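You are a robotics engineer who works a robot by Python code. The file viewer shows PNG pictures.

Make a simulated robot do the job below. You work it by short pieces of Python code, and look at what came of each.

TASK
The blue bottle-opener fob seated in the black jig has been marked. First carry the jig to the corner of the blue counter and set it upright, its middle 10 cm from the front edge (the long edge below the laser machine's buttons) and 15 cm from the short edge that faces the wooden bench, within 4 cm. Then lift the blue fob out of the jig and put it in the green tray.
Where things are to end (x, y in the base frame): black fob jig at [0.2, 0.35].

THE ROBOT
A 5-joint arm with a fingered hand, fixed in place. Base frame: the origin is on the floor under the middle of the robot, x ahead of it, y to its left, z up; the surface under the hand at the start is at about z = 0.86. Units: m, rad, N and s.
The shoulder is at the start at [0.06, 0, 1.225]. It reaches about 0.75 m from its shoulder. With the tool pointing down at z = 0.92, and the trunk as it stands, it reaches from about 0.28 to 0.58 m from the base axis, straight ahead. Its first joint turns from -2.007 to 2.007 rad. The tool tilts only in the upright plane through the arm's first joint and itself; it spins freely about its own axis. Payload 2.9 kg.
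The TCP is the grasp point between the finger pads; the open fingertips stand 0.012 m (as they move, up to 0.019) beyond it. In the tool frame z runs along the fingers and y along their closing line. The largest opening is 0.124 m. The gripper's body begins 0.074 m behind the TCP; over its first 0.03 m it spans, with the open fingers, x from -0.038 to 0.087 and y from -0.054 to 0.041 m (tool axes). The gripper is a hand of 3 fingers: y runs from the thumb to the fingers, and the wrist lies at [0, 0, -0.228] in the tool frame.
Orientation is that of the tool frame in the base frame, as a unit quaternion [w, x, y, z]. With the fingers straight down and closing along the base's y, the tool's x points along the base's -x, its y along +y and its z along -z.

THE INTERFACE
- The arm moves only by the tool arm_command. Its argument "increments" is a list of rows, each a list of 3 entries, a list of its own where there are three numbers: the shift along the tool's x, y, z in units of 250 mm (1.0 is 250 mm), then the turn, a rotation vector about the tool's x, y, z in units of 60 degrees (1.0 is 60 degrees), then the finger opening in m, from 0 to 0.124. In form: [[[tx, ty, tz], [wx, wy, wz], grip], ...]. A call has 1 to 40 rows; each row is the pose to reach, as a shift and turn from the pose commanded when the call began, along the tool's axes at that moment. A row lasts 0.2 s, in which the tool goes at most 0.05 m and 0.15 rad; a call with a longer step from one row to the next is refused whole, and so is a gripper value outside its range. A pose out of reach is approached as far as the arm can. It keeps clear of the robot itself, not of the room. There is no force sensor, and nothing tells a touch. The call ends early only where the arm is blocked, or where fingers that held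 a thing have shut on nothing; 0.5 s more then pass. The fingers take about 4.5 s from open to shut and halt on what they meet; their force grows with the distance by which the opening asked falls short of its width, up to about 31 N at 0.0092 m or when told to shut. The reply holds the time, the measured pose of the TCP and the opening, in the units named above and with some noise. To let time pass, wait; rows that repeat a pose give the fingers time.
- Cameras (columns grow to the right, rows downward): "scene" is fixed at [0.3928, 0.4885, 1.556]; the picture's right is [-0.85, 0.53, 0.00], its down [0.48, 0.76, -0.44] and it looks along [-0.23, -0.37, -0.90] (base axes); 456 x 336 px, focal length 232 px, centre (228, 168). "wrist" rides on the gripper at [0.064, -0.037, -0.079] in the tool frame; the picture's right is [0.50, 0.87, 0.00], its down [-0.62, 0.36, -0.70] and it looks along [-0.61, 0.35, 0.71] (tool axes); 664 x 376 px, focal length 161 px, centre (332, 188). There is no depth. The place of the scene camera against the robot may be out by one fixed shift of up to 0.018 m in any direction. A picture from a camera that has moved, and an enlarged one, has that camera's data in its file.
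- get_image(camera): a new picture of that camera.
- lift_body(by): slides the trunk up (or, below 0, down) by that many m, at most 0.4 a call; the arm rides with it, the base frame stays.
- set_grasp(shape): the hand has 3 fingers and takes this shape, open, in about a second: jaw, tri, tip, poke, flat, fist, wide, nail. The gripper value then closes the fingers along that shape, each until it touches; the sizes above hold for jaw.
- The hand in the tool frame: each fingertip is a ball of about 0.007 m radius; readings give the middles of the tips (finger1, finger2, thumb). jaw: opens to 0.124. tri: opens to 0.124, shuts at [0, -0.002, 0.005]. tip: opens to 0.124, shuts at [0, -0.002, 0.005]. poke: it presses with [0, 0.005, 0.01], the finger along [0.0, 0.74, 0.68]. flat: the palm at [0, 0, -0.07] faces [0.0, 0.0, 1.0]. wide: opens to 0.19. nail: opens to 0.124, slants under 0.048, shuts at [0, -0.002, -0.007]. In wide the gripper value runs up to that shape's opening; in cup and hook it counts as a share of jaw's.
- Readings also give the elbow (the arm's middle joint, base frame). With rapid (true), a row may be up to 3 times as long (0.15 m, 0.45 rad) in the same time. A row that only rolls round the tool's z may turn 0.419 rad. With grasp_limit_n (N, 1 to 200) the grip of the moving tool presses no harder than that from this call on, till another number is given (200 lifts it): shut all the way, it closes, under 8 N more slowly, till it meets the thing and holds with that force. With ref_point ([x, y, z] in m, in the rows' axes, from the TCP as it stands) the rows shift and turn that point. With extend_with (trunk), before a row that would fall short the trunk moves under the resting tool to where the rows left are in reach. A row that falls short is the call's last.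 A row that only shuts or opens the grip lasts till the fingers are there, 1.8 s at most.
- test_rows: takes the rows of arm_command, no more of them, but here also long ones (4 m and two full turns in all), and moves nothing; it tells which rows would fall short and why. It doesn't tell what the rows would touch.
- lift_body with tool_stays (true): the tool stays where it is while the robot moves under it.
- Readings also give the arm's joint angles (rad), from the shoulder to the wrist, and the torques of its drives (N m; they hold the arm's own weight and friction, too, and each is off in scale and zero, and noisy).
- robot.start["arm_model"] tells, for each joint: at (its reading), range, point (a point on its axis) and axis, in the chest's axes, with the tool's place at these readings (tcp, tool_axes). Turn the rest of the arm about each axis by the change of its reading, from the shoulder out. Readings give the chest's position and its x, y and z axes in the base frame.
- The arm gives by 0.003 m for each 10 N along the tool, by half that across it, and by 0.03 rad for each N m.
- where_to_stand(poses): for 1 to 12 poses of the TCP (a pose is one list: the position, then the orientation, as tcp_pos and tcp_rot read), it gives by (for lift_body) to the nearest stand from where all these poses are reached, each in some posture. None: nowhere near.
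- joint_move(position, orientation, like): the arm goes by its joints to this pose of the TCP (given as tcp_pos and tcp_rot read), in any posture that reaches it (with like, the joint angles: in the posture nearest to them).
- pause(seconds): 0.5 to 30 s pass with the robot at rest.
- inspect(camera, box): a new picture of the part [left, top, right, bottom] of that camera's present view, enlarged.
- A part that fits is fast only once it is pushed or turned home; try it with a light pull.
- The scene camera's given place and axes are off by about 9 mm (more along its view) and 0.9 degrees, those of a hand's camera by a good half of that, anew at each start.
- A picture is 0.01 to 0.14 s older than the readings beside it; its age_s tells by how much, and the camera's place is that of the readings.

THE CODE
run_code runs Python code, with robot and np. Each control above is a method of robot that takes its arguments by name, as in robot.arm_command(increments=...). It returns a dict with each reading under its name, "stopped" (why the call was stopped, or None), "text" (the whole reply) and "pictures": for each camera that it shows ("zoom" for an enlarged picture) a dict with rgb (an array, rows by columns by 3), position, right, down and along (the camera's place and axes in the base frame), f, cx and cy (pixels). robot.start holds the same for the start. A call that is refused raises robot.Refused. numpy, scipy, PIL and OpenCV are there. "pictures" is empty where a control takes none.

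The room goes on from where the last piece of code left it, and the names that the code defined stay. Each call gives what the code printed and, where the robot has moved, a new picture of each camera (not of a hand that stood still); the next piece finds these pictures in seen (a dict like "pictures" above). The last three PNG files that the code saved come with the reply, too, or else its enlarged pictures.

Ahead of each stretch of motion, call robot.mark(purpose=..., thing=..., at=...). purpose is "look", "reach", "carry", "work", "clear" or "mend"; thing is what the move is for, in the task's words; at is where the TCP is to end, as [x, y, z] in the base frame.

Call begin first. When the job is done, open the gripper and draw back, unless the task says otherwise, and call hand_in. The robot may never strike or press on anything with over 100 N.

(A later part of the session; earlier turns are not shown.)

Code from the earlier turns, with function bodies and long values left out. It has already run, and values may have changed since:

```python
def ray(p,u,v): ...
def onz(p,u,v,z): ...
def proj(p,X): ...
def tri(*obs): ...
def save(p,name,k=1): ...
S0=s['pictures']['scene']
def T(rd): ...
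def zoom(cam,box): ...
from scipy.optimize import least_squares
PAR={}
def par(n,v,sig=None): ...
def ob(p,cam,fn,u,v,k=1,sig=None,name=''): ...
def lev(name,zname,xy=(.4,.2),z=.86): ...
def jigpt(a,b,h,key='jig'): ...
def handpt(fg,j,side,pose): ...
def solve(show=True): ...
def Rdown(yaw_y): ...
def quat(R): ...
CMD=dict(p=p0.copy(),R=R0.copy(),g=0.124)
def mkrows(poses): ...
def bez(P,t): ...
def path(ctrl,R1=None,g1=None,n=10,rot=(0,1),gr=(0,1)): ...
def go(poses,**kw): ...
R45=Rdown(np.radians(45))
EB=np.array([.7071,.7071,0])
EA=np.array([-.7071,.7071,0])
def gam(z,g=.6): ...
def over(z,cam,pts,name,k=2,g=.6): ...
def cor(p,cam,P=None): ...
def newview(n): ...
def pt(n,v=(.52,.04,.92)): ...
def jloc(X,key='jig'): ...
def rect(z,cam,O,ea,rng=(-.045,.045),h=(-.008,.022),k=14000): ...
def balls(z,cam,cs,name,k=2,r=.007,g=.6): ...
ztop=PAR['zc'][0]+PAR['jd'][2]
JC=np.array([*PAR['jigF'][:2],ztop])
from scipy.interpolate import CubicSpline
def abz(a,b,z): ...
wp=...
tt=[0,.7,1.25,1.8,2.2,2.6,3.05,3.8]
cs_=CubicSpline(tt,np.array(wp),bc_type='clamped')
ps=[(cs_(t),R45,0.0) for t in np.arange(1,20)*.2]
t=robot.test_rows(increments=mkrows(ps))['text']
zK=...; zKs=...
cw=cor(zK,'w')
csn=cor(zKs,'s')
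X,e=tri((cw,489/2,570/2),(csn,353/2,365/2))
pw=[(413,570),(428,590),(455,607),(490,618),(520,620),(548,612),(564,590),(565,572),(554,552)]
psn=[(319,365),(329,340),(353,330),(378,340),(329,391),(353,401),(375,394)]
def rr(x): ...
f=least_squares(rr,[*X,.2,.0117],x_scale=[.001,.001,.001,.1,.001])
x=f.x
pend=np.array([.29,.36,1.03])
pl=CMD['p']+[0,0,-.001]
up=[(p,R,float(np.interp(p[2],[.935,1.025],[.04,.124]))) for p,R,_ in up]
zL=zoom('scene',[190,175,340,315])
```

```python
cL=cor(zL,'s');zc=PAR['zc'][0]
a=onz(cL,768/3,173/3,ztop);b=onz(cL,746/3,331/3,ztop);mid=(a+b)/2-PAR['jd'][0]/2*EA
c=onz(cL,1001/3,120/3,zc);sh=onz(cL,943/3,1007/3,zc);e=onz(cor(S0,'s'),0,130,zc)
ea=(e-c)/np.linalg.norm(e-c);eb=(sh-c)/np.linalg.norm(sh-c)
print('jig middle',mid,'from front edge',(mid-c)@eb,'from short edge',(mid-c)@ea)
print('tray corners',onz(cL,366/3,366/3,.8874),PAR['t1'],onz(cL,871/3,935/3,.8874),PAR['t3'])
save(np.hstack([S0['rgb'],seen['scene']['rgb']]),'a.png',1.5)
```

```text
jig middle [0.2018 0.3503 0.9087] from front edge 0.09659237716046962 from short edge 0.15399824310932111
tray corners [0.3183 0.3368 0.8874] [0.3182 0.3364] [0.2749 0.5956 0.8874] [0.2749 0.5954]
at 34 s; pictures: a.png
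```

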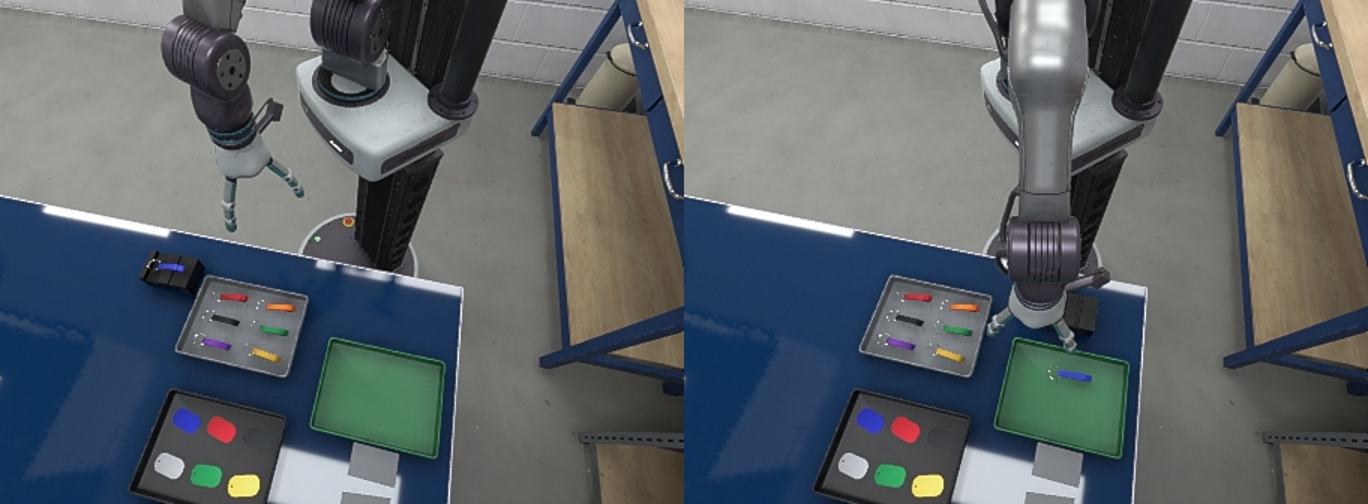

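Request:
hand_in()

```text
Handed in.
```

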